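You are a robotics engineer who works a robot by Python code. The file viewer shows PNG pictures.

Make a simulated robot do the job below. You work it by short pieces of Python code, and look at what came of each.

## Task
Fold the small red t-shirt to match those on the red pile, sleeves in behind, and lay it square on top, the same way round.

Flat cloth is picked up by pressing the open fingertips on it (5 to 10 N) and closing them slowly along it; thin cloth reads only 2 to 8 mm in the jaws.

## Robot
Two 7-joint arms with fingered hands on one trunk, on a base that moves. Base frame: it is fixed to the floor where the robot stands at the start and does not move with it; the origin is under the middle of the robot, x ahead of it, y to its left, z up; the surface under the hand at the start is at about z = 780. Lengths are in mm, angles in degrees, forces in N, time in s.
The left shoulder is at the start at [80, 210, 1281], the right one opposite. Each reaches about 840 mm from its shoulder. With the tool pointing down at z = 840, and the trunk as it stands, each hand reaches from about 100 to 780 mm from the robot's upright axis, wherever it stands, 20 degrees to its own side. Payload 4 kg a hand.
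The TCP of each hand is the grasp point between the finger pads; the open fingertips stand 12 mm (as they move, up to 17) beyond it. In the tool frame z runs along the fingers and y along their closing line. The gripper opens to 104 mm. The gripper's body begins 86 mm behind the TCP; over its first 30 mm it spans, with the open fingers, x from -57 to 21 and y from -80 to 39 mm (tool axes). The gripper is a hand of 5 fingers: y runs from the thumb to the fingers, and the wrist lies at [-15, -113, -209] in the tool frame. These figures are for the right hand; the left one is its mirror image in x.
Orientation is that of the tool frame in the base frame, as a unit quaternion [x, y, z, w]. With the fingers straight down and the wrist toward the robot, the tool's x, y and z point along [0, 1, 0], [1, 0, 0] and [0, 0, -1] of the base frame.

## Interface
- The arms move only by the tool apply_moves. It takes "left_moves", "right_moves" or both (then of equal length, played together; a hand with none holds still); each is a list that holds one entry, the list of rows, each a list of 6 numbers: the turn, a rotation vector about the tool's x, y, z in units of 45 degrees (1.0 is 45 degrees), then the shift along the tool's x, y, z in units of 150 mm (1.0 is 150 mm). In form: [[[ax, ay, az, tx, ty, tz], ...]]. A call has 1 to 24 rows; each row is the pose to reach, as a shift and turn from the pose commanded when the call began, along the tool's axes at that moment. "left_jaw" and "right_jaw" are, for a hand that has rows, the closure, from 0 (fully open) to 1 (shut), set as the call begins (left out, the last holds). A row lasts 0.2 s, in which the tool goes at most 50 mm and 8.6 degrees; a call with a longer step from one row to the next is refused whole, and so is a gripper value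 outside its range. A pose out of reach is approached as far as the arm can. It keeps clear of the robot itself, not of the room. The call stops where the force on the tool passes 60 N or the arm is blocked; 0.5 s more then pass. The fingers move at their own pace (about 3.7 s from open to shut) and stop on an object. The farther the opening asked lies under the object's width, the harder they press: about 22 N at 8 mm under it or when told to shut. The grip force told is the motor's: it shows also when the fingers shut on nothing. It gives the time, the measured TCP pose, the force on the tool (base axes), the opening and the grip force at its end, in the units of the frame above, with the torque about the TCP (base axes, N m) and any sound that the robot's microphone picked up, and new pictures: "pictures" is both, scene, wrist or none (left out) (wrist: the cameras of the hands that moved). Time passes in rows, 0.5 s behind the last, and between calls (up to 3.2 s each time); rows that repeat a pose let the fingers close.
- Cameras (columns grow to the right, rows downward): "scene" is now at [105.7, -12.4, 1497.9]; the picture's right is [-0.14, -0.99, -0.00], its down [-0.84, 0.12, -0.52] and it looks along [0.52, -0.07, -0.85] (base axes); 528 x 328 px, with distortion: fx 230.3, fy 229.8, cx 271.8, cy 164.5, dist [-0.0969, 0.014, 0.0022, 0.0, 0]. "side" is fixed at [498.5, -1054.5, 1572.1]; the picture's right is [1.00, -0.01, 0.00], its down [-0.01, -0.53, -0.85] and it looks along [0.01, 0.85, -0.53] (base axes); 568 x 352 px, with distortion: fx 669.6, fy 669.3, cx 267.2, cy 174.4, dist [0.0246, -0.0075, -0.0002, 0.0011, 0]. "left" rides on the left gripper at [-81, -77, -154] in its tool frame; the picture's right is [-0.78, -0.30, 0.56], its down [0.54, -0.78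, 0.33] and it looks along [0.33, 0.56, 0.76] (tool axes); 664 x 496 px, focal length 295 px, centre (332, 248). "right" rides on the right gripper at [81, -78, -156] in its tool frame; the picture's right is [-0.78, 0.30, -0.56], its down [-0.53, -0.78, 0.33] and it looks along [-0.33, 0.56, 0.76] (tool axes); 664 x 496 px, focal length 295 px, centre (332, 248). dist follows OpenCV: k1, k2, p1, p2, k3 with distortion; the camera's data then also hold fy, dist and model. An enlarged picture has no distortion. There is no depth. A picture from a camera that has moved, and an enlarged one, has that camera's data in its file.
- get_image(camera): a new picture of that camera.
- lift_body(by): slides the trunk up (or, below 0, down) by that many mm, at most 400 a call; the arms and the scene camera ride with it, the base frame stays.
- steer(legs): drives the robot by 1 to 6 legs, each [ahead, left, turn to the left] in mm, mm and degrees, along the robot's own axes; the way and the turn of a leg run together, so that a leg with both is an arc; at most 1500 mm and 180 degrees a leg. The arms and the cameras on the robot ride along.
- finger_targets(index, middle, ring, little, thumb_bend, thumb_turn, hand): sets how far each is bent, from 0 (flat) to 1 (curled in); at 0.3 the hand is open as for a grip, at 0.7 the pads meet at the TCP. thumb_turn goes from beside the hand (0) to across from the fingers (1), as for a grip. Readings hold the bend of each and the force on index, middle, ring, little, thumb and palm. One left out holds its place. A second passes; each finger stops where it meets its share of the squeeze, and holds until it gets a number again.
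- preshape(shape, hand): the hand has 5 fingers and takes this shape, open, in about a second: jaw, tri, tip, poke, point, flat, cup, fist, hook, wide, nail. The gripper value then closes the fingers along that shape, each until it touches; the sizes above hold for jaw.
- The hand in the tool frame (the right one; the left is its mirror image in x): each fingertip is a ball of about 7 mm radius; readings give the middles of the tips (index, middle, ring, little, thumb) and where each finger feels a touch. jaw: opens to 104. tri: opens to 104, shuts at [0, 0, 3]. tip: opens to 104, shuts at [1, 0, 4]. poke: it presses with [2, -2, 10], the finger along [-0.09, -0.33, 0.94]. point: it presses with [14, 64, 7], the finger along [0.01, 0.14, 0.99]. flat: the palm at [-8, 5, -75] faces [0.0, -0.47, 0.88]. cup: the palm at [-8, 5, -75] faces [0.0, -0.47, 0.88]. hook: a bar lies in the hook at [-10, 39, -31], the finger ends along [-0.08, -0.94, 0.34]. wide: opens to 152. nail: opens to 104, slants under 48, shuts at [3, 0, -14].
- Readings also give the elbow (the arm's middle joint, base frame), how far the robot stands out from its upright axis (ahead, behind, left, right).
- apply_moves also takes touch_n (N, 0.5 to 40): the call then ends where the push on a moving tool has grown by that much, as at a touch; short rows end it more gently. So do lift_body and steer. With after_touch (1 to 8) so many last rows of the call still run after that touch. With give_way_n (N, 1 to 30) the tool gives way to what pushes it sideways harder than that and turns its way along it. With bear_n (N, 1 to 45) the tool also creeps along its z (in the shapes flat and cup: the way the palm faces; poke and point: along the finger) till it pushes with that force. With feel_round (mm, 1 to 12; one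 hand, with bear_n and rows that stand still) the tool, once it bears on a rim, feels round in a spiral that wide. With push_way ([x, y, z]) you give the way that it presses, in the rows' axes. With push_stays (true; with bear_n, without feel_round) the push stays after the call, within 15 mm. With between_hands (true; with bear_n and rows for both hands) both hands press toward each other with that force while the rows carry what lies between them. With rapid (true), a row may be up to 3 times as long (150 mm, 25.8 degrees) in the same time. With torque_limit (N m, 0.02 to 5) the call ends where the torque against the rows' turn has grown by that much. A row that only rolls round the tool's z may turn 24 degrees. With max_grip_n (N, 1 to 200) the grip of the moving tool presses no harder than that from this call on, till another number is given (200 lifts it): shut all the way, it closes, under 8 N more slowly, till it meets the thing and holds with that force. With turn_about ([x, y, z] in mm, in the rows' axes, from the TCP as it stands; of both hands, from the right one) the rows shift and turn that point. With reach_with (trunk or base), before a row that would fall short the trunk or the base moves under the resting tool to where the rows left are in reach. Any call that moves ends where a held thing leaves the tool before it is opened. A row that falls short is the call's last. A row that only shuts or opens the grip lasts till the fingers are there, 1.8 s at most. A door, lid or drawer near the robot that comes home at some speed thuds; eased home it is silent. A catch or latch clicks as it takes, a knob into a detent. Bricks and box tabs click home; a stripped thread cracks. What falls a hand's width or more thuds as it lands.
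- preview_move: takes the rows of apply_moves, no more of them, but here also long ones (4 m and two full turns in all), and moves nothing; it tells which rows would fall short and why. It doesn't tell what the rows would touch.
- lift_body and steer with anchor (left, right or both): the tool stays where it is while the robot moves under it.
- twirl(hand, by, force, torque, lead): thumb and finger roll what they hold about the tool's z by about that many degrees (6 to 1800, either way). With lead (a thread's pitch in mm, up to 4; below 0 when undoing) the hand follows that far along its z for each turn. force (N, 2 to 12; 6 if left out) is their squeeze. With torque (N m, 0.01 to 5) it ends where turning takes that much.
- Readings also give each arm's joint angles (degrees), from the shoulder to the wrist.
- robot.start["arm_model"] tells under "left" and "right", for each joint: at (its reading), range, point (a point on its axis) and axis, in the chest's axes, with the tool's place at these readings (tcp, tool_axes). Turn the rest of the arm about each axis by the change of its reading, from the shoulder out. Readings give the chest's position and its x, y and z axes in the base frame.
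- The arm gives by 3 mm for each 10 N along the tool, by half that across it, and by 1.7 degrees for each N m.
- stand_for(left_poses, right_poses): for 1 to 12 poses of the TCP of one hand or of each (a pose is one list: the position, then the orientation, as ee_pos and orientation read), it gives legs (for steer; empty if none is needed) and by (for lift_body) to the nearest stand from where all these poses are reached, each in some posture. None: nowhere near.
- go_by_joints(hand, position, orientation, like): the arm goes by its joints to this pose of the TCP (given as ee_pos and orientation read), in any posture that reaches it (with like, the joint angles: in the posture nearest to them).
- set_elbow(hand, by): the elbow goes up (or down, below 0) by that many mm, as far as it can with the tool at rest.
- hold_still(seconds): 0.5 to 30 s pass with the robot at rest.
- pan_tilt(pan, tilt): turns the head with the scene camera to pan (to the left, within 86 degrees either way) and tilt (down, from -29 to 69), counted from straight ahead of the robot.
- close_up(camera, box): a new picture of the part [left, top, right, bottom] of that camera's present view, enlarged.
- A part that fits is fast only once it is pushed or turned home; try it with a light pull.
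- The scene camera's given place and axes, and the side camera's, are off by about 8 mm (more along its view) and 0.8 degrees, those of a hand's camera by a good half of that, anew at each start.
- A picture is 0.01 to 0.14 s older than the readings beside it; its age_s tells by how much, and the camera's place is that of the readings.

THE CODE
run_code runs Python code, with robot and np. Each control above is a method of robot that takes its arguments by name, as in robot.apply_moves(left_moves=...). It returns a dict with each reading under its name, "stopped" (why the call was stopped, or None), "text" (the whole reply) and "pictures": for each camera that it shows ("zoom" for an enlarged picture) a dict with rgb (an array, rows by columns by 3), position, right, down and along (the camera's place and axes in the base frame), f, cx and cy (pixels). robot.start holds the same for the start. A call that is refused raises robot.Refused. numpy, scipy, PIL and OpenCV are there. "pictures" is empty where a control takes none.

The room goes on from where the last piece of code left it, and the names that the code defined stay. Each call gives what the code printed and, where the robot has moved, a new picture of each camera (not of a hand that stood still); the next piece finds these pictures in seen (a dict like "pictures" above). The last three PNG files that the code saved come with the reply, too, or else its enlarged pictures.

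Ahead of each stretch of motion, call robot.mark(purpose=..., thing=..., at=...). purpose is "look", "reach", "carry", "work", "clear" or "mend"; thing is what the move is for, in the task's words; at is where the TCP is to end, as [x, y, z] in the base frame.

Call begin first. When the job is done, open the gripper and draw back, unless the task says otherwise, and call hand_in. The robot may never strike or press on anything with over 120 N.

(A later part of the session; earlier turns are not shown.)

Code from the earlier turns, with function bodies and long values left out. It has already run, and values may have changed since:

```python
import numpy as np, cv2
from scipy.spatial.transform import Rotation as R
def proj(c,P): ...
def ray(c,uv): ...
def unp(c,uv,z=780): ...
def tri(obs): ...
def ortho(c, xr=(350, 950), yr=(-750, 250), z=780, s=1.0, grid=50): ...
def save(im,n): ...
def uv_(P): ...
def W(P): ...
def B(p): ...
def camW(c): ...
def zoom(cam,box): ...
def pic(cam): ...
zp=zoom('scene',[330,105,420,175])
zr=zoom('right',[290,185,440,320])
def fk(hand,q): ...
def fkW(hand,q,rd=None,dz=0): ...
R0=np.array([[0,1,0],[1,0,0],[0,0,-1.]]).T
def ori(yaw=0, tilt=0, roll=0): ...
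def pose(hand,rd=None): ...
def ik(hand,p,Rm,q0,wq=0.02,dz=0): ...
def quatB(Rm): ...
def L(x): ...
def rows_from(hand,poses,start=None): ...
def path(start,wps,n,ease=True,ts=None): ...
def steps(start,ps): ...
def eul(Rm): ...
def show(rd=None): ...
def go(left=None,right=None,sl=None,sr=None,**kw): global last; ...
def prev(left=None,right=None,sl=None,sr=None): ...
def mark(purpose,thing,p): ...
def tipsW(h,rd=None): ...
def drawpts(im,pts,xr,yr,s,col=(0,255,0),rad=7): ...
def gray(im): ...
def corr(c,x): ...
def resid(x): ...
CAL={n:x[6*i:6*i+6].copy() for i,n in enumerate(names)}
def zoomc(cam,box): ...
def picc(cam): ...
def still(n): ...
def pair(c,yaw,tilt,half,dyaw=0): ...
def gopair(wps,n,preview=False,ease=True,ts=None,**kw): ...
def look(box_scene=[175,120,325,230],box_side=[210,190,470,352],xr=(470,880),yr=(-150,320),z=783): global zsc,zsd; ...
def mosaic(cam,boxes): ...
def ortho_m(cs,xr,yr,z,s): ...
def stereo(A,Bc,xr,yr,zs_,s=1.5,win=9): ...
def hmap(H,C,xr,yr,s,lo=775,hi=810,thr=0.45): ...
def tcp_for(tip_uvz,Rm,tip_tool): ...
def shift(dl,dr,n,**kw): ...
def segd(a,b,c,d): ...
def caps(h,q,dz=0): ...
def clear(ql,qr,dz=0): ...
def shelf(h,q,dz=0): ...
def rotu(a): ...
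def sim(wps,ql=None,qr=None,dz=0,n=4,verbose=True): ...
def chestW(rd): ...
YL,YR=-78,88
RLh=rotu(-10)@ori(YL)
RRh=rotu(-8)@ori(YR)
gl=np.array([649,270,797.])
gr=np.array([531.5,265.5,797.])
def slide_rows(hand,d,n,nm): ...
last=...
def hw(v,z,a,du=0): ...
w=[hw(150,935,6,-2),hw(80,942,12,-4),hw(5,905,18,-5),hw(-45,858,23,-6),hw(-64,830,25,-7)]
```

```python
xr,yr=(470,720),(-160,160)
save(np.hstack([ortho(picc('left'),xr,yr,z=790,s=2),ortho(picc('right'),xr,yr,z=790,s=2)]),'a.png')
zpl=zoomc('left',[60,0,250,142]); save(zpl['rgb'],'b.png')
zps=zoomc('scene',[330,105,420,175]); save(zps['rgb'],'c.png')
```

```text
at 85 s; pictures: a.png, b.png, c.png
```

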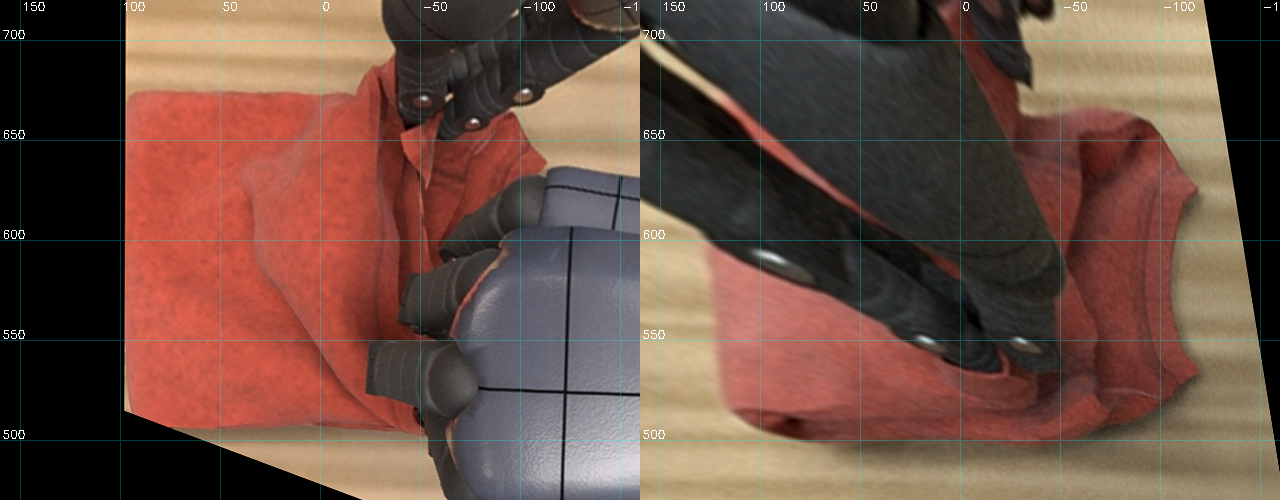

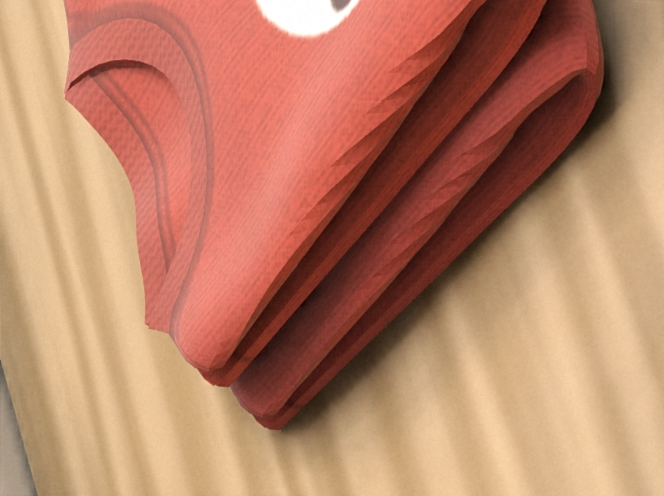

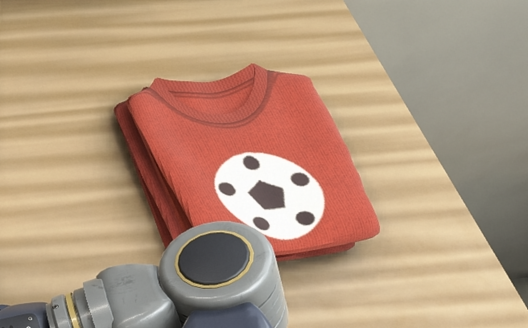

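```python
zrc=corr(zr,CAL['right'])
print('collar R',tri([(zpl,(66,97)),(zps,(254,64))])); print('collar L',tri([(zpl,(147,327)),(zps,(157,78))]))
print('top dot',tri([(zpl,(340,2)),(zps,(252,162)),(zrc,(351,260))]))
print('centre',tri([(zps,(266,196)),(zrc,(337,322))]))
for a,b in (((226,189),(291,265)),((300,180),(393,332)),((306,218),(358,390)),((261,224),(296,350))): print(tri([(zps,a),(zrc,b)]))
print('shoulder L',tri([(zpl,(222,372)),(zps,(130,97))])); print('near L',tri([(zrc,(178,330)),(corr(zp,CAL['scene']),(203,254))]))
```

```text
collar R (array([ 843.05500268, -460.75593807,  813.04106291]), [array([ 4.4, -5.1]), array([-1.5, -2. ])])
collar L (array([ 839.1229728 , -367.9482588 ,  812.04047162]), [array([ 2.9, -4.7]), array([-1.3, -1.4])])
top dot (array([ 748.85371157, -432.62715532,  788.29752469]), [array([-20.2,   5.2]), array([-0.8,  1.5]), array([-3.5,  9.6])])
centre (array([ 696.50636555, -415.09080147,  816.07609718]), [array([ 1.7, -1.2]), array([-3.4, -0. ])])
(array([ 702.83934192, -378.97303562,  823.82457406]), [array([ 0.8, -1. ]), array([-2.1,  0.5])])
(array([ 681.33336147, -419.40746048,  855.81296466]), [array([ 0.5, -0.1]), array([-0.7, -0.3])])
(array([ 636.52052151, -398.26535149,  871.29270371]), [array([ 0.4, -0.2]), array([-0.7, -0.2])])
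(array([ 661.62084755, -390.12731202,  830.41999807]), [array([ 0.9, -1.3]), array([-2.6,  1. ])])
shoulder L (array([ 824.74393153, -342.39878854,  803.81065924]), [array([-1.7,  2.1]), array([0.8, 0.7])])
near L (array([ 651.64042265, -345.13923183,  809.48650729]), [array([-0.3,  0.4]), array([-0. , -0.3])])
at 85 s; pictures: none, as the robot has not moved
```

```python
mark("work","hem of the t-shirt",(524,-90,820))
gopair([hw(-88,820,27,-7)],5)
look(box_scene=[215,140,325,230],box_side=[210,230,400,352],xr=(470,720),yr=(-160,160),z=790)
```

```text
(np.float64(6.6), np.float64(0.5)) (np.float64(6.5), np.float64(0.4))
t 86.2 stopped None
left [643.7 -85.9 820.3] yaw,tilt,roll [-79.2 -25.6   5.4] F [ 0.1 -2.7  0.3] gap 0.0 grip 22.2 ff [0.1, 0.0, 0.0, 0.0, 0.1, 0.0] q [-37.0, 57.0, -18.0, 22.0, 18.0, -66.0, -36.0] elbow [ 423.  138. 1102.]
right [524.1 -90.1 820.2] yaw,tilt,roll [88.2 27.6  0.9] F [-1.3  0.3  0.2] gap 0.0 grip 22.0 ff [0.1, 0.1, 0.0, 0.0, 0.1, 0.0] q [40.0, 12.0, -18.0, 69.0, 64.0, -105.0, -107.0] elbow [ 256. -173.  983.]
at 87 s; pictures: scene, right, left, side, a.png, b.png, c.png
```

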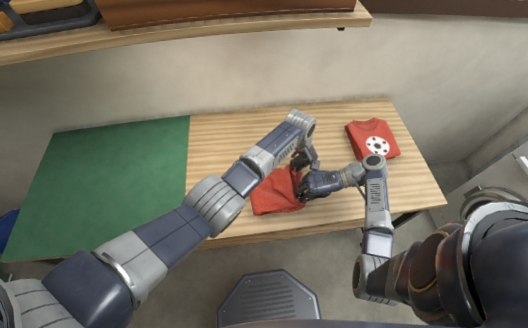

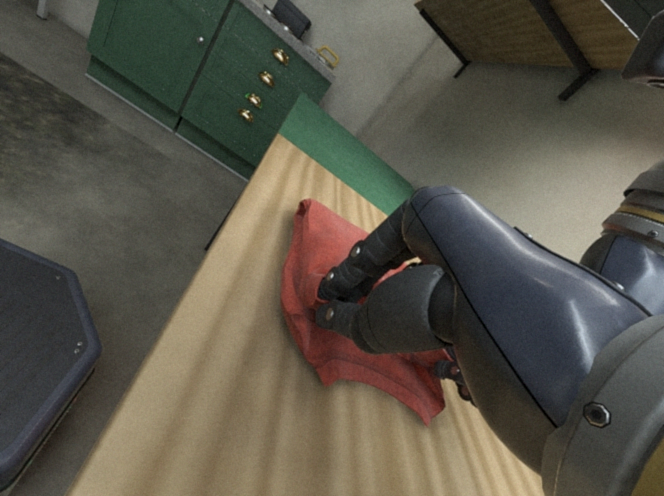

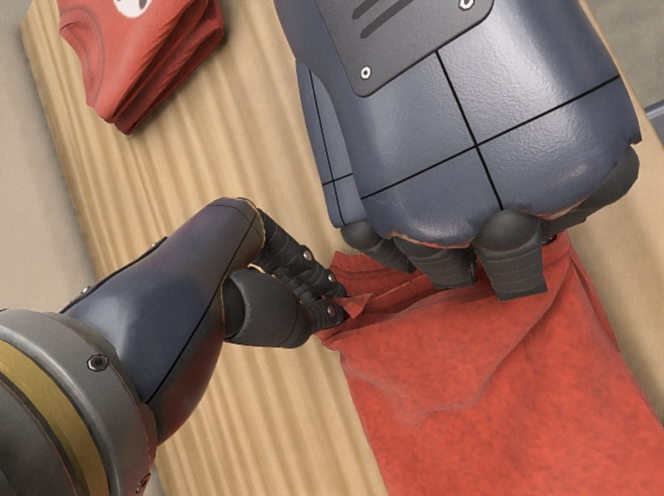

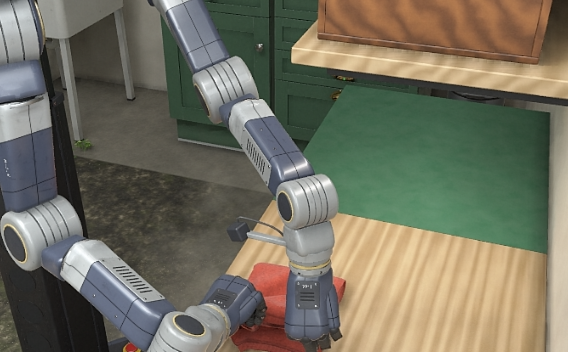

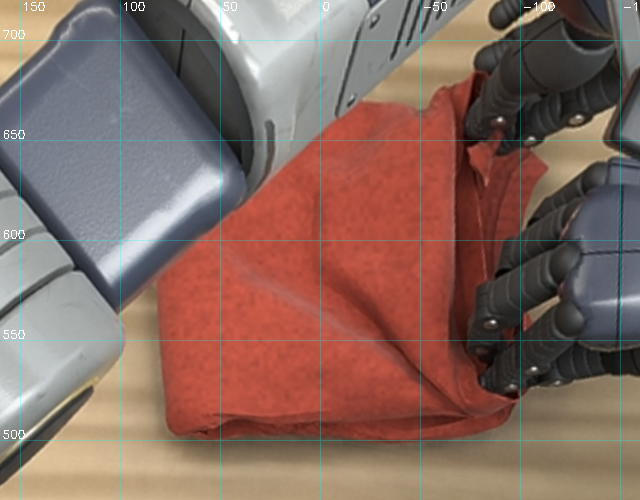

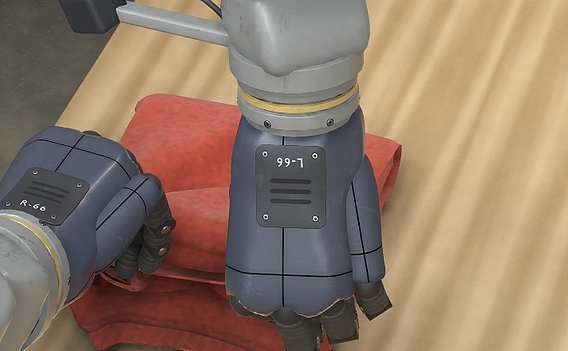

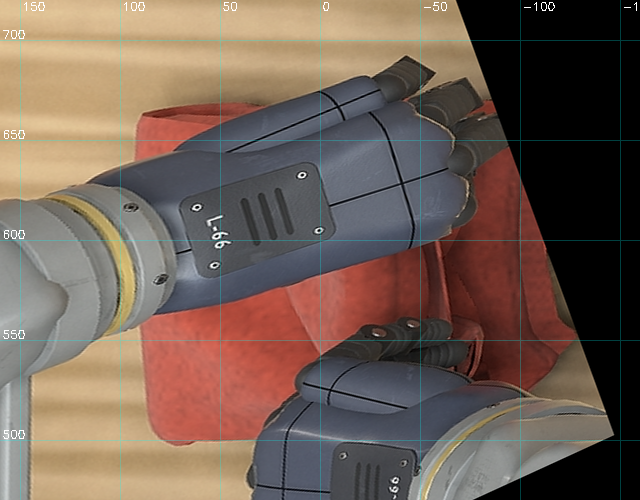

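```python
mark("clear","hem of the t-shirt",(524,-112,860))
gopair([hw(-90,822,24,-7),hw(-100,832,16,-7),hw(-108,862,8,-7)],9,ts=[0.4,0.7,1],ease=False,left_jaw=0.66,right_jaw=0.66)
look(box_scene=[215,140,325,230],box_side=[210,230,400,352],xr=(470,720),yr=(-160,160),z=795)
```

```text
(np.float64(14.1), np.float64(3.4)) (np.float64(14.1), np.float64(3.5))
t 89.0 stopped None
left [ 642.7 -105.3  863.2] yaw,tilt,roll [-78.3  -6.7   1.4] F [ 0.1 -2.1 -0.5] gap 36.2 grip 0.0 ff [0.0, 0.0, 0.0, 0.0, 0.0, 0.0] q [-31.0, 46.0, -12.0, 45.0, 27.0, -67.0, -43.0] elbow [ 403.  177. 1060.]
right [ 523.7 -109.5  861.8] yaw,tilt,roll [88.   9.6  0.7] F [ 0.   0.  -2.4] gap 35.8 grip 0.1 ff [0.1, 0.0, 0.0, 0.0, 0.0, 0.0] q [38.0, 11.0, -21.0, 89.0, 51.0, -108.0, -93.0] elbow [ 253. -171.  983.]
at 89 s; pictures: scene, right, left, side, a.png, b.png, c.png
```

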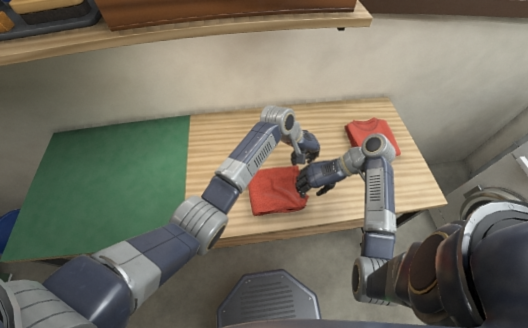

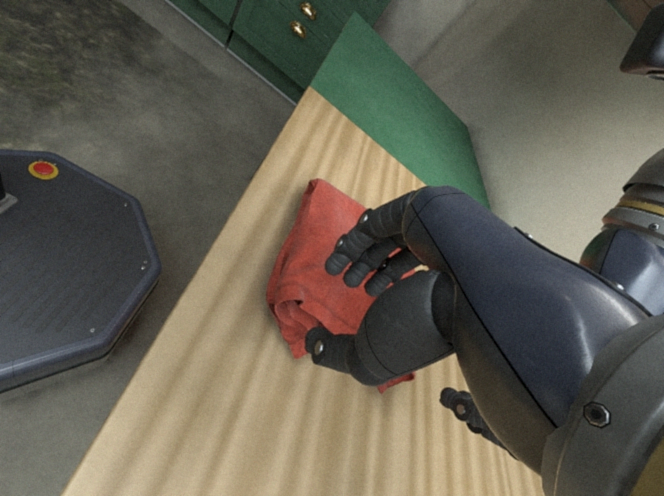

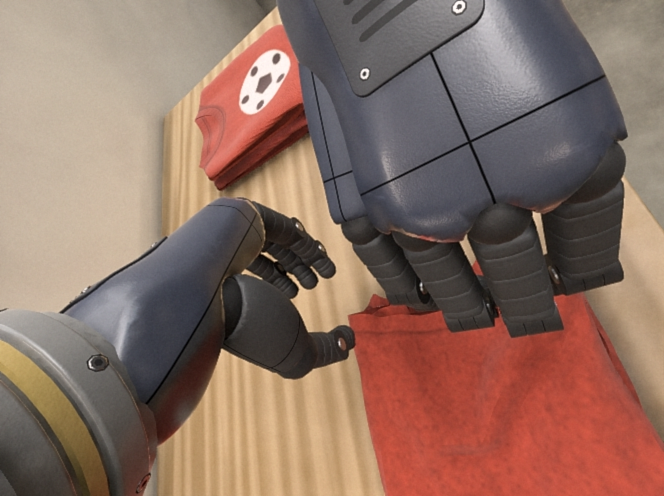

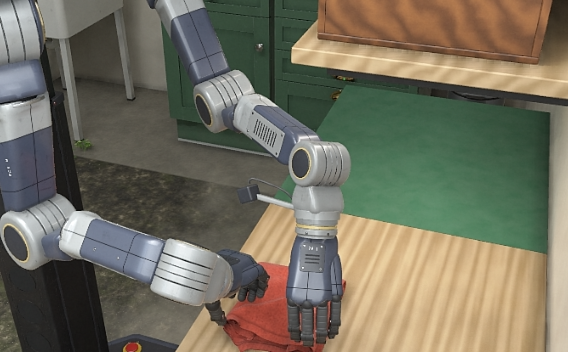

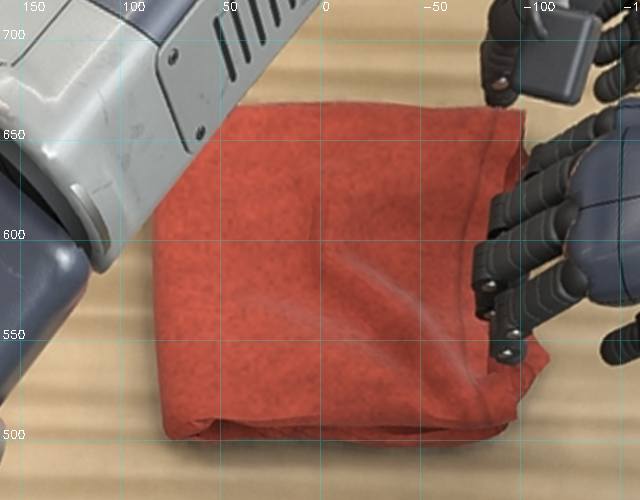

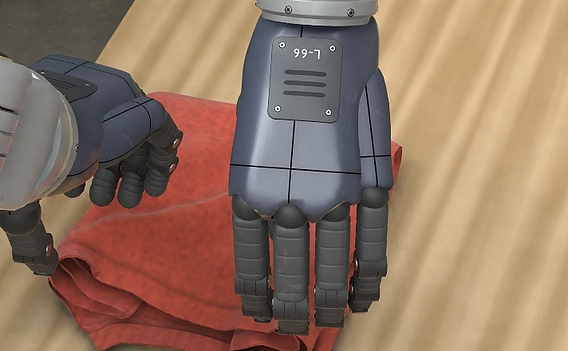

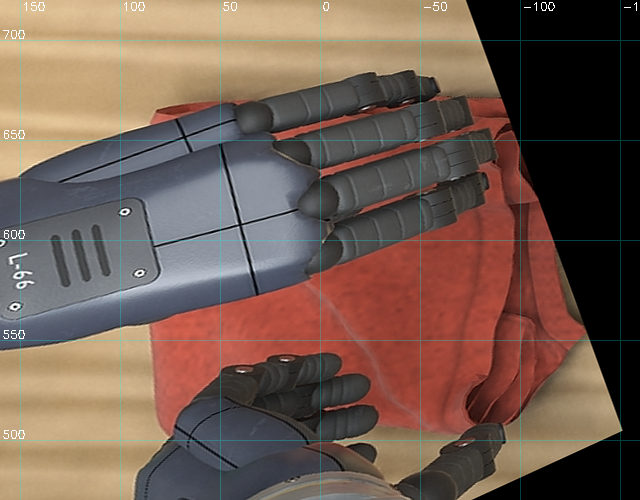

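```python
def Rz(a): return R.from_euler('z',a,degrees=True).as_matrix()
def Ry(a): return R.from_euler('y',a,degrees=True).as_matrix()
def pp(c,psi,tau,half=58,al=24,lean=10):
    a=Rz(psi)@np.array([0,1.,0]); c=np.array(c,float); M=Rz(psi)@Ry(-tau)
    return (c+a*half,M@rotu(-lean)@Rz(-al)@R0),(c-a*half,M@rotu(lean)@Rz(al)@R0)
def rebase(pr_,frm,to):
    # pose that rides with the base from stand frm to stand to
    M=Rz(to[2]-frm[2]); return (M@(pr_[0]-[frm[0],frm[1],0])+[to[0],to[1],0], M@pr_[1])
cur=(149,69,0); st2=(155,-190,34); st3=(140,-395,0)
pre=pp((585,70,880),90,-6)
pre_here=[rebase(x,st2,cur) for x in pre]; print([np.round(x[0]) for x in pre_here],[eul(x[1]) for x in pre_here])
OV=None
mid=(((630,40,885),ori(-35,0)),((560,-90,880),ori(86,3)))
ql,qr=sim([mid,pre_here],n=8)
OV=st2
ql,qr=sim([pre,pp((585,70,797),90,-6),pp((582,35,885),90,10),pp((575,-30,970),88,28),pp((570,-60,1020),80,35),pp((620,60,1030),50,35),pp((640,130,1030),34,35)],ql=ql,qr=qr,n=5)
OV=st3
ql,qr=sim([pp((730,-412,1030),0,35),pp((850,-412,1010),0,30),pp((760,-412,920),0,35),pp((663,-412,842),0,40)],ql=ql,qr=qr,n=5)
OV=None
zz=zoomc('scene',[400,130,528,260])
```

```text
[array([603.,  77., 880.]), array([699.,  12., 880.])] [array([ 32.7,  -1.5, -11.6]), array([79.3, -1.5, 11.6])]
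L [-23  19  -5  88   6 -70  -7] 0 R [  32   17  -24   89   48 -103  -83] 0 clear (30, 'hand', 'hand') shelf 177 182
L [-37  13  -4  93 -30 -85  74] 0 R [  5  50 -24  42  55 -86 -67] 0 clear (33, 'hand', 'hand') shelf 214 168
L [-37  13  -4  93 -30 -85  74] 0 R [  5  49 -24  42  55 -86 -67] 0 clear (39, 'cam', 'cam') shelf 221 168
L [-37  10  -4  80 -32 -71  83] 0 R [  1  51 -22  22  57 -74 -80] 0 clear (39, 'cam', 'cam') shelf 299 181
L [-46  15 -11  85 -47 -92  84] 0 R [ 14  37 -19  57  61 -87 -78] 0 clear (38, 'cam', 'fore') shelf 249 192
L [ -56   25  -20   81  -61 -110   79] 0 R [ 26  26 -11  78  73 -99 -82] 0 clear (7, 'cam', 'fore') shelf 226 158
L [ -58   26  -25   86  -67 -111   68] 0 R [  31   20   -6   92   78 -101  -76] 0 clear (2, 'fore', 'upper') shelf 214 147
L [-27   8 -11 109 -37 -54  29] 0 R [ 18  13 -11 103  53 -62 -53] 0 clear (35, 'cam', 'cam') shelf 177 120
L [ -6  15  -6 101  16 -44 -20] 0 R [  3  14 -14 102  19 -44 -20] 0 clear (38, 'cam', 'cam') shelf 166 132
L [ -8  17  -6  99  14 -43 -17] 0 R [  5  16 -14 100  22 -44 -23] 0 clear (39, 'cam', 'cam') shelf 158 318
L [ -6  39  -6  66  23 -38 -23] 0 R [  3  38 -13  68  30 -39 -26] 0 clear (39, 'cam', 'cam') shelf 138 307
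L [ -5  15  -9  78  26 -23 -31] 0 R [  7  15 -17  79  37 -25 -41] 0 clear (39, 'cam', 'cam') shelf 246 384
L [   4   -4  -19   80  100   -7 -112] 0 R [  13   -6  -19   81   93  -16 -107] 0 clear (39, 'cam', 'cam') shelf 363 455
at 89 s; pictures: 137_zoom.png
```

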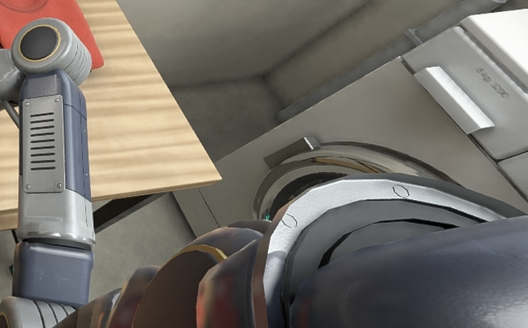

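```python
print(np.round(unp(zz,(170,192),0)),np.round(unp(zz,(194,232),0)),np.round(unp(zz,(460,20),850)),np.round(unp(zz,(527,95),850)))
print('table corner',np.round(unp(zz,(221,179),777)), 'foot',np.round(unp(picc('scene'),(361,245),0)))
for st2 in ((155,-190,34),(155,-200,42)):
  pre_here=[rebase(x,st2,cur) for x in pre]
  OV=None; print(st2,[np.round(x[0]) for x in pre_here])
  ql,qr=sim([mid,pre_here],n=8)
  OV=st2
  ql,qr=sim([pp((585,70,797),90,-6),pp((585,52,885),90,8),pp((585,25,970),88,20),pp((588,20,1015),84,26),pp((620,70,1030),55,33),pp((640,130,1030),st2[2],35)],ql=ql,qr=qr,n=5)
OV=None
```

```text
[  634. -1131.     0.] [  507. -1139.     0.] [  631. -1092.   850.] [  487. -1076.   850.]
table corner [ 446. -607.  777.] foot [ 478. -564.    0.]
(155, -190, 34) [array([603.,  77., 880.]), array([699.,  12., 880.])]
L [-23  19  -5  88   6 -70  -7] 0 R [  32   17  -24   89   48 -103  -83] 0 clear (30, 'hand', 'hand') shelf 177 182
L [-37  13  -4  93 -30 -85  74] 0 R [  5  50 -24  42  55 -86 -67] 0 clear (33, 'hand', 'hand') shelf 214 168
L [-37  10  -4  80 -32 -71  83] 0 R [  1  51 -22  22  57 -74 -80] 0 clear (39, 'cam', 'cam') shelf 299 181
L [-43  15  -9  87 -45 -89  82] 0 R [ 12  40 -19  53  61 -85 -77] 0 clear (39, 'cam', 'cam') shelf 243 188
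L [ -48   21  -15   90  -56 -102   73] 0 R [ 18  35 -14  71  67 -93 -74] 0 clear (36, 'cam', 'fore') shelf 197 133
L [ -48   23  -17   94  -60 -103   65] 0 R [ 20  33 -11  80  71 -93 -70] 0 clear (37, 'cam', 'fore') shelf 179 105
L [-29  10 -11 108 -41 -60  34] 0 R [ 16  18 -10  98  56 -66 -54] 0 clear (35, 'cam', 'cam') shelf 177 112
L [ -7  15  -6 101  16 -44 -20] 0 R [  1  14 -12 102  19 -44 -21] 0 clear (37, 'cam', 'cam') shelf 166 132
(155, -200, 42) [array([606.,  21., 880.]), array([692., -57., 880.])]
L [-23  19  -5  88   6 -70  -7] 0 R [  32   17  -24   89   48 -103  -83] 0 clear (30, 'hand', 'hand') shelf 177 182
L [-41  18  -5  86 -28 -82  72] 0 R [ 14  44 -22  51  52 -89 -65] 0 clear (39, 'cam', 'cam') shelf 216 168
L [-41  15  -5  74 -30 -69  80] 0 R [ 12  44 -22  35  53 -77 -76] 0 clear (39, 'cam', 'cam') shelf 299 190
L [-47  19 -10  82 -43 -86  80] 0 R [ 21  35 -18  60  58 -88 -75] 0 clear (39, 'cam', 'cam') shelf 243 188
L [-52  25 -16  86 -53 -98  73] 0 R [ 27  31 -13  77  66 -96 -73] 0 clear (33, 'cam', 'fore') shelf 197 133
L [-52  27 -18  89 -57 -99  65] 0 R [ 29  29 -10  85  70 -96 -69] 0 clear (35, 'cam', 'fore') shelf 179 105
L [-31  15 -14 102 -37 -58  33] 0 R [ 24  15  -8 103  56 -68 -54] 0 clear (35, 'cam', 'cam') shelf 177 112
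L [-14  19 -12  96  -1 -42  -1] 0 R [ 15  14 -12 102  35 -49 -36] 0 clear (38, 'cam', 'cam') shelf 168 122
at 89 s; pictures: none, as the robot has not moved
```

```python
st2=(150,-190,38)
pre_here=[rebase(x,st2,cur) for x in pp((585,72,875),90,-6)]
pl=path(pose('left'),[mid[0],pre_here[0]],17,ts=[0.48,1]); pr=path(pose('right'),[mid[1],pre_here[1]],17,ts=[0.48,1])
print(steps(pose('left'),pl),steps(pose('right'),pr)); prev(pl,pr)
_=sim(list(zip(pl,pr))[1::2],n=1)
```

```text
(np.float64(23.6), np.float64(8.4)) (np.float64(20.7), np.float64(2.3))
every row is in reach
left fingertips at the last pose, as now bent (base frame): [[608.0, -181.0, 872.0], [606.0, -165.0, 869.0], [604.0, -147.0, 869.0], [604.0, -130.0, 878.0], [557.0, -182.0, 873.0]]
right fingertips at the last pose, as now bent (base frame): [[651.0, -252.0, 871.0], [665.0, -261.0, 868.0], [679.0, -270.0, 869.0], [694.0, -278.0, 878.0], [627.0, -297.0, 873.0]]
L [-28  40 -11  57  24 -69 -38] 0 R [  38   12  -21   89   51 -108  -92] 0 clear (39, 'hand', 'hand') shelf 165 223
L [-24  32  -9  70  20 -72 -32] 0 R [  37   13  -22   91   50 -107  -90] 0 clear (48, 'hand', 'hand') shelf 163 210
L [-22  24  -6  81  14 -72 -23] 0 R [  35   15  -23   91   49 -106  -86] 0 clear (63, 'hand', 'hand') shelf 166 196
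L [-23  19  -5  88   7 -70  -9] 0 R [  32   17  -24   89   48 -103  -83] 0 clear (67, 'hand', 'hand') shelf 175 183
L [-27  16  -4  91  -4 -69  12] 0 R [  28   21  -25   85   49 -100  -79] 0 clear (52, 'hand', 'hand') shelf 189 174
L [-31  15  -5  92 -15 -71  34] 0 R [ 23  28 -25  76  50 -96 -73] 0 clear (39, 'hand', 'hand') shelf 202 168
L [-35  15  -5  91 -23 -76  54] 0 R [ 17  36 -24  64  51 -92 -69] 0 clear (42, 'cam', 'cam') shelf 212 169
L [-38  16  -5  89 -28 -81  69] 0 R [ 12  44 -23  51  53 -89 -67] 0 clear (37, 'cam', 'cam') shelf 217 172
at 89 s; pictures: scene, side
```

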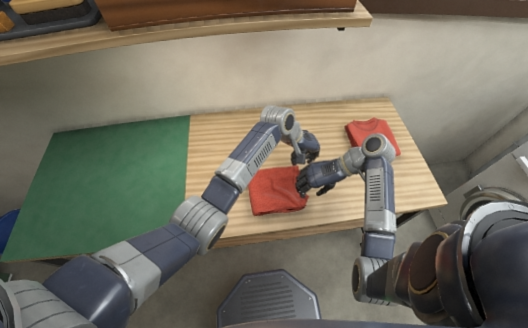

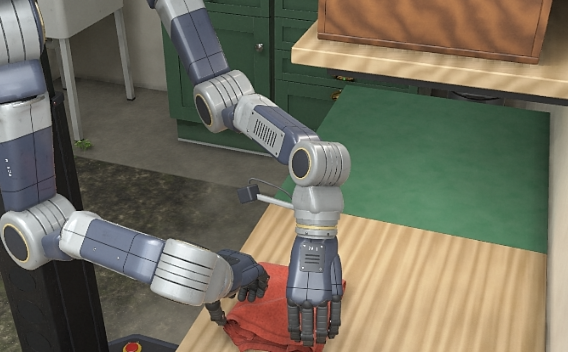

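```python
def leg(frm,to):
    d=np.array([to[0]-frm[0],to[1]-frm[1],0.]); t=to[2]-frm[2]; b=Rz(-(frm[2]+t/2))@d
    k=1 if abs(t)<1e-3 else np.radians(t/2)/np.sin(np.radians(t/2))
    return [float(round(b[0]*k,1)),float(round(b[1]*k,1)),float(t)]
def stand():
    x_,y_,h=last['robot x, y, heading']; p=W([x_,y_,0]); return (p[0],p[1],h+21)
mark("reach","folded t-shirt",(643,72,875))
go(pl,pr,left_jaw=0.62,right_jaw=0.62)
if last['stopped'] is None:
    lg=leg(stand(),st2); print(lg)
    last=robot.steer(legs=[lg]); show(); print(np.round(stand(),1))
```

```text
t 92.9 stopped None
left [607.6  42.9 875. ] yaw,tilt,roll [ 28.6  -1.3 -11.2] F [1.5 0.9 1.7] gap 39.4 grip 0.0 ff [0.0, 0.0, 0.0, 0.1, 0.0, 0.0] q [-38.0, 16.0, -6.0, 88.0, -30.0, -83.0, 75.0] elbow [279. 241. 987.]
right [698.7 -26.5 874.4] yaw,tilt,roll [75.8 -2.  11.5] F [-1.3 -3.5 -2.1] gap 38.5 grip 0.0 ff [0.0, 0.0, 0.0, 0.0, 0.1, 0.0] q [10.0, 47.0, -25.0, 46.0, 55.0, -87.0, -66.0] elbow [ 428. -187. 1064.]
[-83.6, -251.6, 38.0]
t 95.2 stopped None
left [530.3  74.7 875.2] yaw,tilt,roll [ 67.5  -1.5 -11.4] F [ 1.5 -0.7  1.7] gap 39.4 grip 0.1 ff [0.0, 0.0, 0.0, 0.0, 0.0, 0.0] q [-38.0, 16.0, -6.0, 88.0, -29.0, -83.0, 74.0] elbow [150.  22. 987.]
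right [645.   77.2 874.6] yaw,tilt,roll [114.4  -1.8  11.5] F [ 1.2 -3.  -0.6] gap 38.5 grip 0.1 ff [0.0, 0.0, 0.0, 0.1, 0.0, 0.0] q [11.0, 47.0, -25.0, 46.0, 55.0, -86.0, -66.0] elbow [ 534. -218. 1063.]
[ 149.4 -195.8   38.7]
at 95 s; pictures: scene, right, left, side
```

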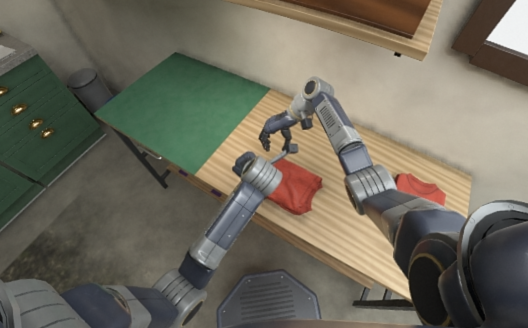

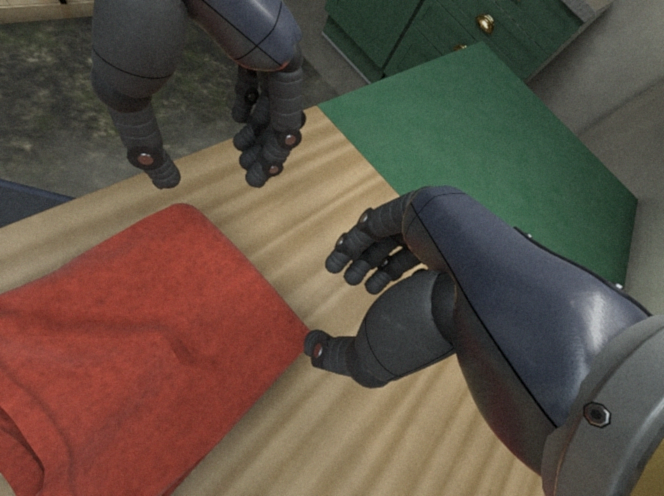

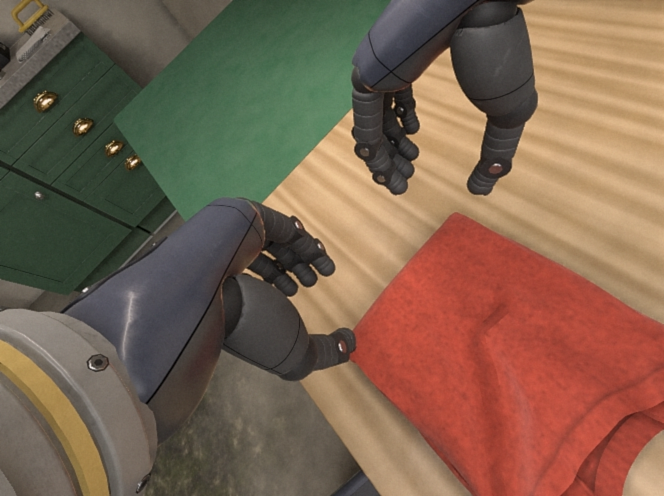

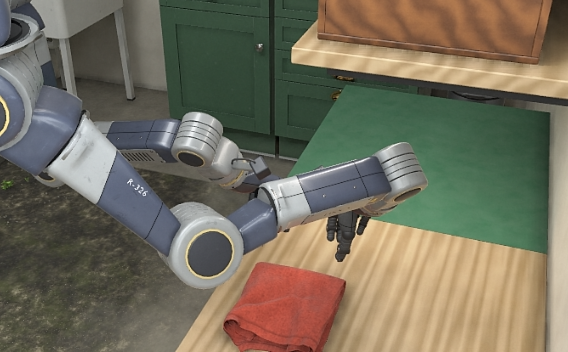

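```python
xr,yr=(470,720),(-130,130)
cl,cr=picc('left'),picc('right')
a=drawpts(ortho(cl,xr,yr,z=795,s=2,grid=25),np.r_[tipsW('left'),tipsW('right')],xr,yr,2)
b=drawpts(ortho(cr,xr,yr,z=795,s=2,grid=25),np.r_[tipsW('left'),tipsW('right')],xr,yr,2)
save(np.hstack([a,b]),'a.png')
zs_=zoomc('side',[210,250,374,352]); save(zs_['rgb'],'b.png')
H,C=stereo([zoomc('left',[340,200,664,496])],[zoomc('right',[0,190,330,496])],xr,yr,np.arange(770,825,1.),win=8)
save(hmap(H,C,xr,yr,1.5,hi=820),'c.png')
print(np.round(tipsW('left'),1),np.round(tipsW('right'),1))
```

```text
[[547.6  95.7 872.1]
 [531.1 102.9 868.6]
 [515.5 110.2 868.9]
 [500.9 119.1 877.9]
 [520.4  48.9 873. ]] [[628.1  98.5 870.9]
 [642.9 106.1 868. ]
 [658.5 112.4 868.3]
 [672.  121.9 877.3]
 [655.4  52.4 872.5]]
at 95 s; pictures: a.png, b.png, c.png
```

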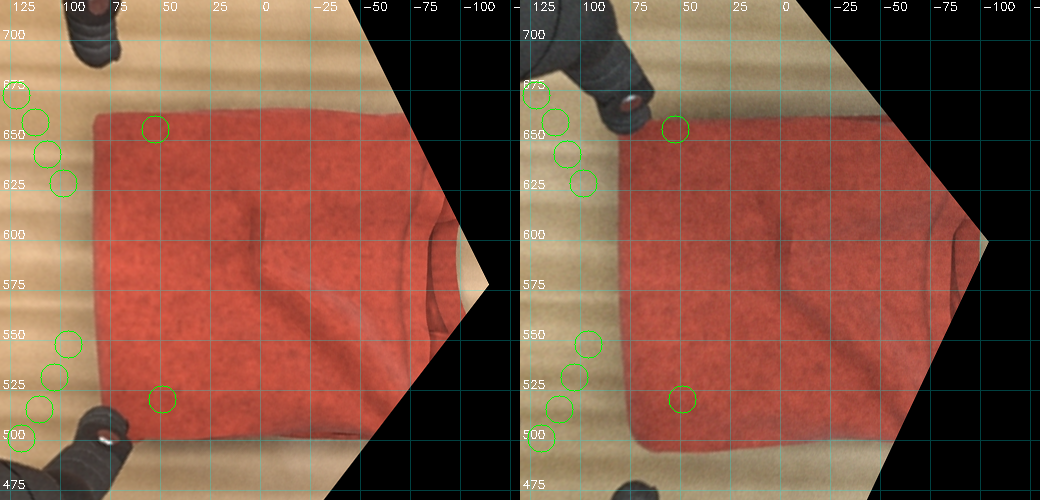

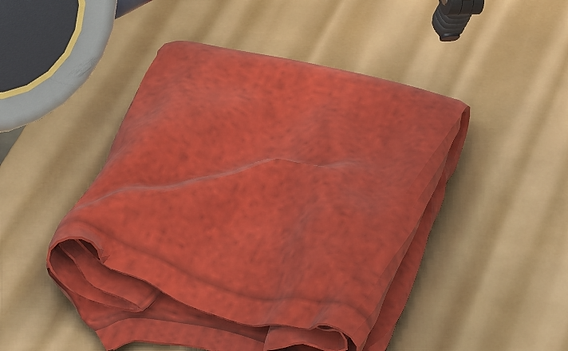

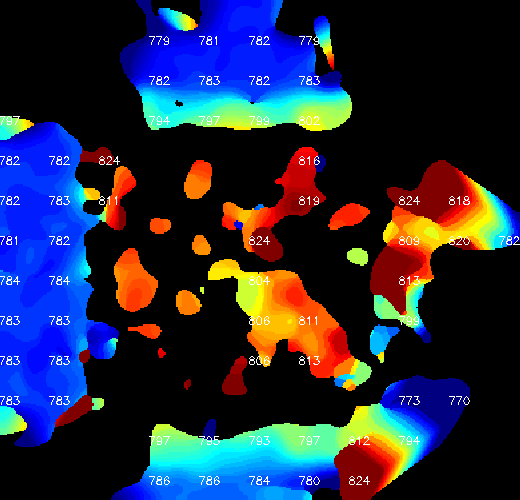

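```python
g=pp((582.5,75,802),89,-6,half=57)
mark("reach","folded t-shirt",g[1][0])
gopair([g],6)
last=robot.apply_moves(left_moves=still(5),right_moves=still(5),bear_n=7); show()
print(np.round(tipsW('left'),1),np.round(tipsW('right'),1))
zoom('side',[210,200,400,352])
```

```text
(np.float64(14.9), np.float64(0.4)) (np.float64(14.8), np.float64(0.4))
t 96.8 stopped None
left [525.1  74.6 802.2] yaw,tilt,roll [ 66.   -1.8 -11.7] F [-0.   0.9  4. ] gap 39.4 grip 0.0 ff [0.0, 0.0, 0.1, 0.0, 0.0, 0.1] q [-37.0, 12.0, -6.0, 79.0, -30.0, -70.0, 79.0] elbow [128.  23. 983.]
right [639.3  73.1 802. ] yaw,tilt,roll [112.3  -1.6  11.6] F [ 1.  -1.7  1.9] gap 38.5 grip 0.1 ff [0.1, 0.0, 0.0, 0.0, 0.1, 0.0] q [8.0, 45.0, -24.0, 35.0, 55.0, -77.0, -74.0] elbow [ 522. -216. 1054.]
t 98.4 stopped None
left [526.3  74.2 799.4] yaw,tilt,roll [ 65.9  -1.7 -11.7] F [-0.   0.4  5.4] gap 40.1 grip 0.0 ff [0.0, 0.0, 0.0, 0.2, 0.1, 0.1] q [-37.0, 12.0, -6.0, 78.0, -30.0, -70.0, 80.0] elbow [129.  23. 983.]
right [638.7  73.  797.4] yaw,tilt,roll [112.4  -1.7  11.5] F [ 1.9 -1.1  4.2] gap 39.8 grip 0.1 ff [0.1, 0.0, 0.1, 0.0, 0.1, 0.0] q [8.0, 45.0, -24.0, 34.0, 55.0, -76.0, -74.0] elbow [ 522. -215. 1054.]
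[[544.1  94.7 796.2]
 [527.8 102.3 792.6]
 [512.5 110.1 792.8]
 [498.1 119.4 801.7]
 [514.9  48.6 797. ]] [[622.5  94.9 793.8]
 [637.6 102.  790.8]
 [653.4 107.8 791.2]
 [667.2 116.8 800.2]
 [648.5  46.7 794.5]]
at 98 s; pictures: scene, right, left, side, 151_zoom.png
```

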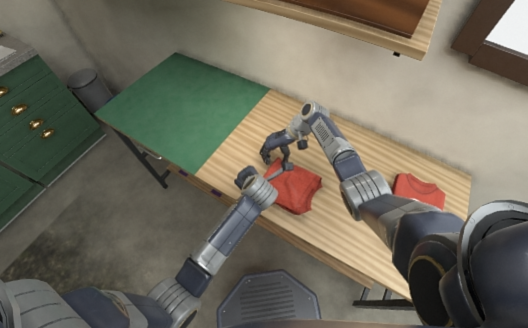

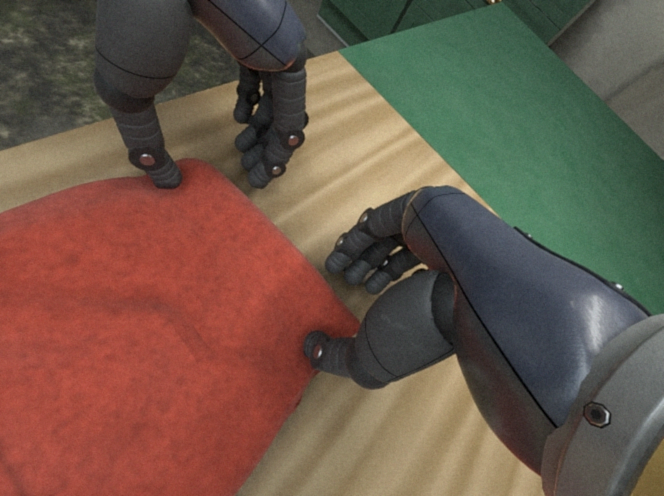

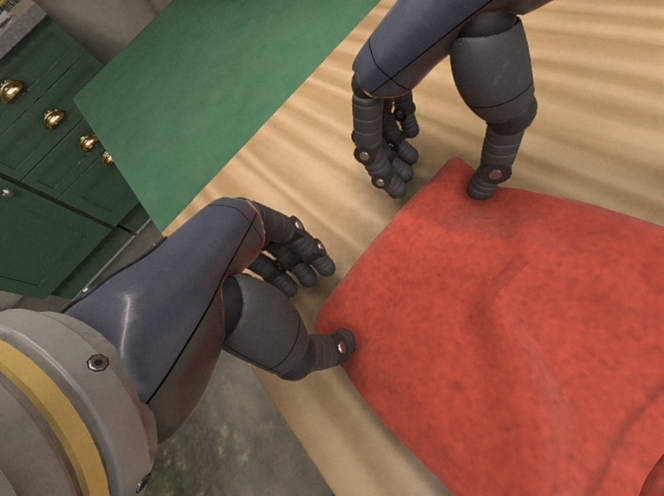

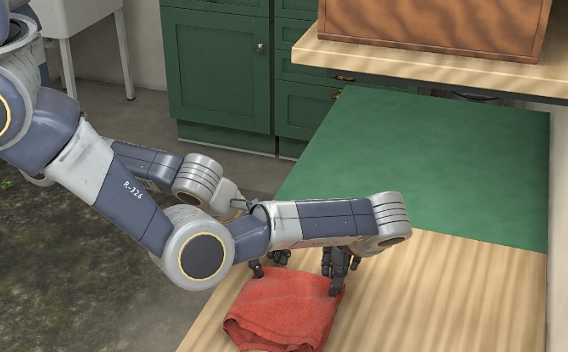

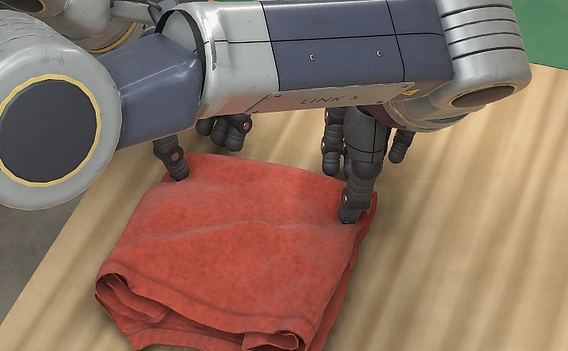

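```python
mark("reach","folded t-shirt",(645,59,796))
last=robot.apply_moves(left_moves=still(3),right_moves=still(3),bear_n=9); show()
last=robot.apply_moves(left_moves=slide_rows('left',[-6,-14,0],11,8),right_moves=slide_rows('right',[6,-14,0],11,8),bear_n=8,left_jaw=1,right_jaw=1); show()
zoom('left',[280,130,560,400]);zoom('right',[120,130,420,400])
```

```text
t 99.4 stopped None
left [526.8  73.9 798.3] yaw,tilt,roll [ 66.   -1.7 -11.8] F [-0.9  0.9  9.7] gap 38.5 grip 0.0 ff [0.1, 0.1, 0.0, 0.0, 0.1, 0.0] q [-37.0, 12.0, -6.0, 78.0, -30.0, -69.0, 80.0] elbow [130.  22. 984.]
right [638.8  72.9 796.6] yaw,tilt,roll [112.4  -1.9  11.4] F [ 2.  -2.3  8.8] gap 40.1 grip 0.0 ff [0.1, 0.0, 0.0, 0.1, 0.1, 0.1] q [8.0, 45.0, -24.0, 34.0, 55.0, -76.0, -74.0] elbow [ 521. -214. 1055.]
t 102.1 stopped None
left [521.7  60.5 798. ] yaw,tilt,roll [ 65.3  -1.2 -11.7] F [2.9 2.3 7.2] gap 0.0 grip 21.6 ff [0.0, 0.0, 0.0, 0.0, 0.0, 0.1] q [-39.0, 12.0, -7.0, 78.0, -31.0, -70.0, 82.0] elbow [125.  21. 983.]
right [644.4  59.8 796.7] yaw,tilt,roll [112.5  -1.2  11.3] F [-0.5  0.2  8.2] gap 0.0 grip 22.1 ff [0.0, 0.0, 0.0, 0.1, 0.1, 0.1] q [10.0, 44.0, -24.0, 36.0, 55.0, -77.0, -76.0] elbow [ 521. -224. 1051.]
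at 102 s; pictures: scene, right, left, side, 155_zoom.png, 156_zoom.png
```

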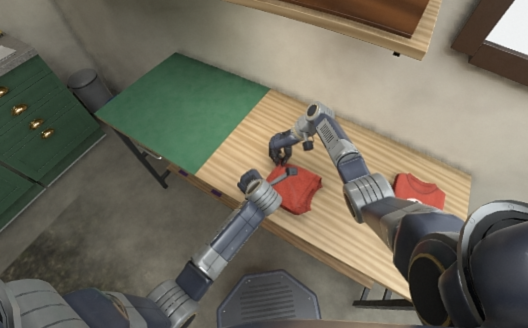

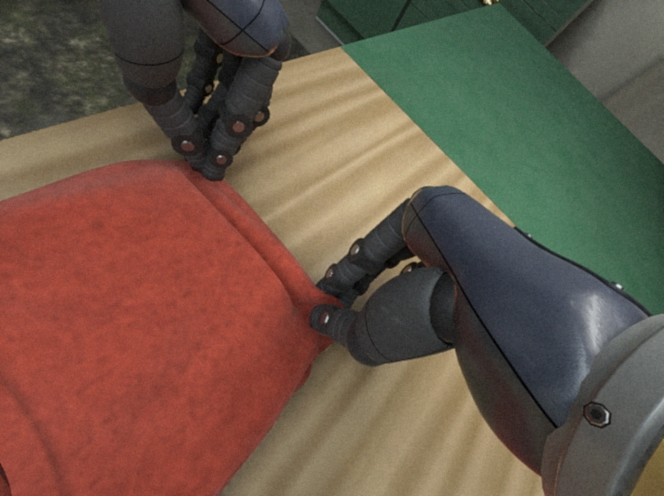

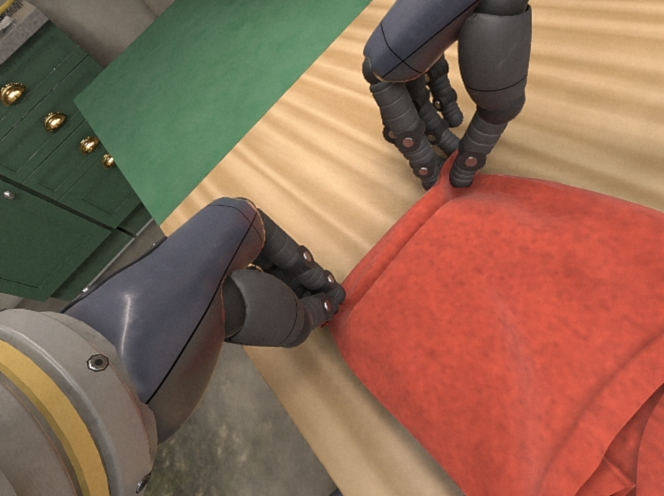

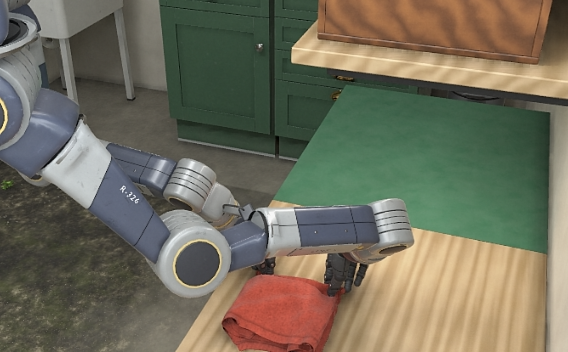

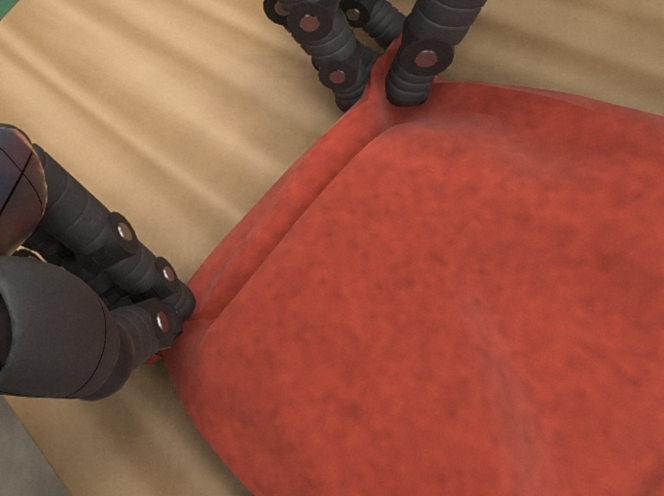

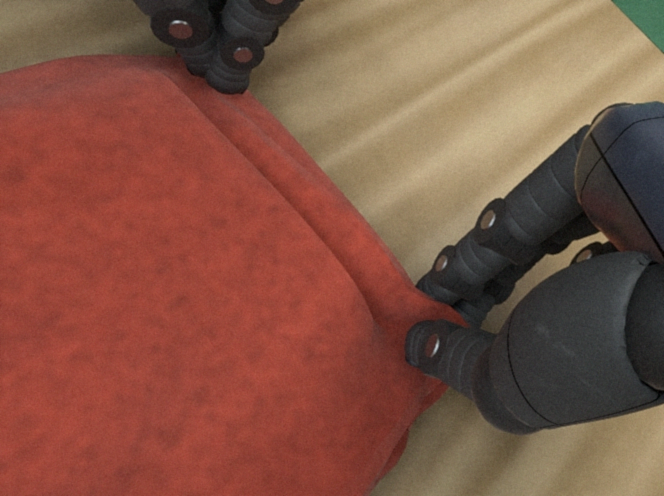

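```python
HF=61.6
mark("carry","folded t-shirt",(644,45,885))
gopair([pp((583,48,880),89,7,half=HF)],7)
zoom('side',[210,200,400,352]);zoom('left',[280,130,560,400]);zoom('right',[120,130,420,400])
```

```text
(np.float64(14.7), np.float64(2.3)) (np.float64(15.0), np.float64(2.3))
t 104.2 stopped None
left [521.4  48.8 876.8] yaw,tilt,roll [64.  10.2 -6. ] F [ 2.   0.6 -0.5] gap 0.0 grip 22.2 ff [0.0, 0.1, 0.2, 0.0, 0.1, 0.1] q [-44.0, 16.0, -12.0, 85.0, -43.0, -87.0, 81.0] elbow [145.  17. 986.]
right [644.   44.6 874.7] yaw,tilt,roll [114.   10.3   6.5] F [-1.7 -1.8 -3.5] gap 0.0 grip 21.7 ff [0.0, 0.0, 0.0, 0.0, 0.0, 0.0] q [19.0, 35.0, -20.0, 59.0, 59.0, -86.0, -75.0] elbow [ 499. -261. 1025.]
at 105 s; pictures: scene, right, left, side, 159_zoom.png, 160_zoom.png, 161_zoom.png
```

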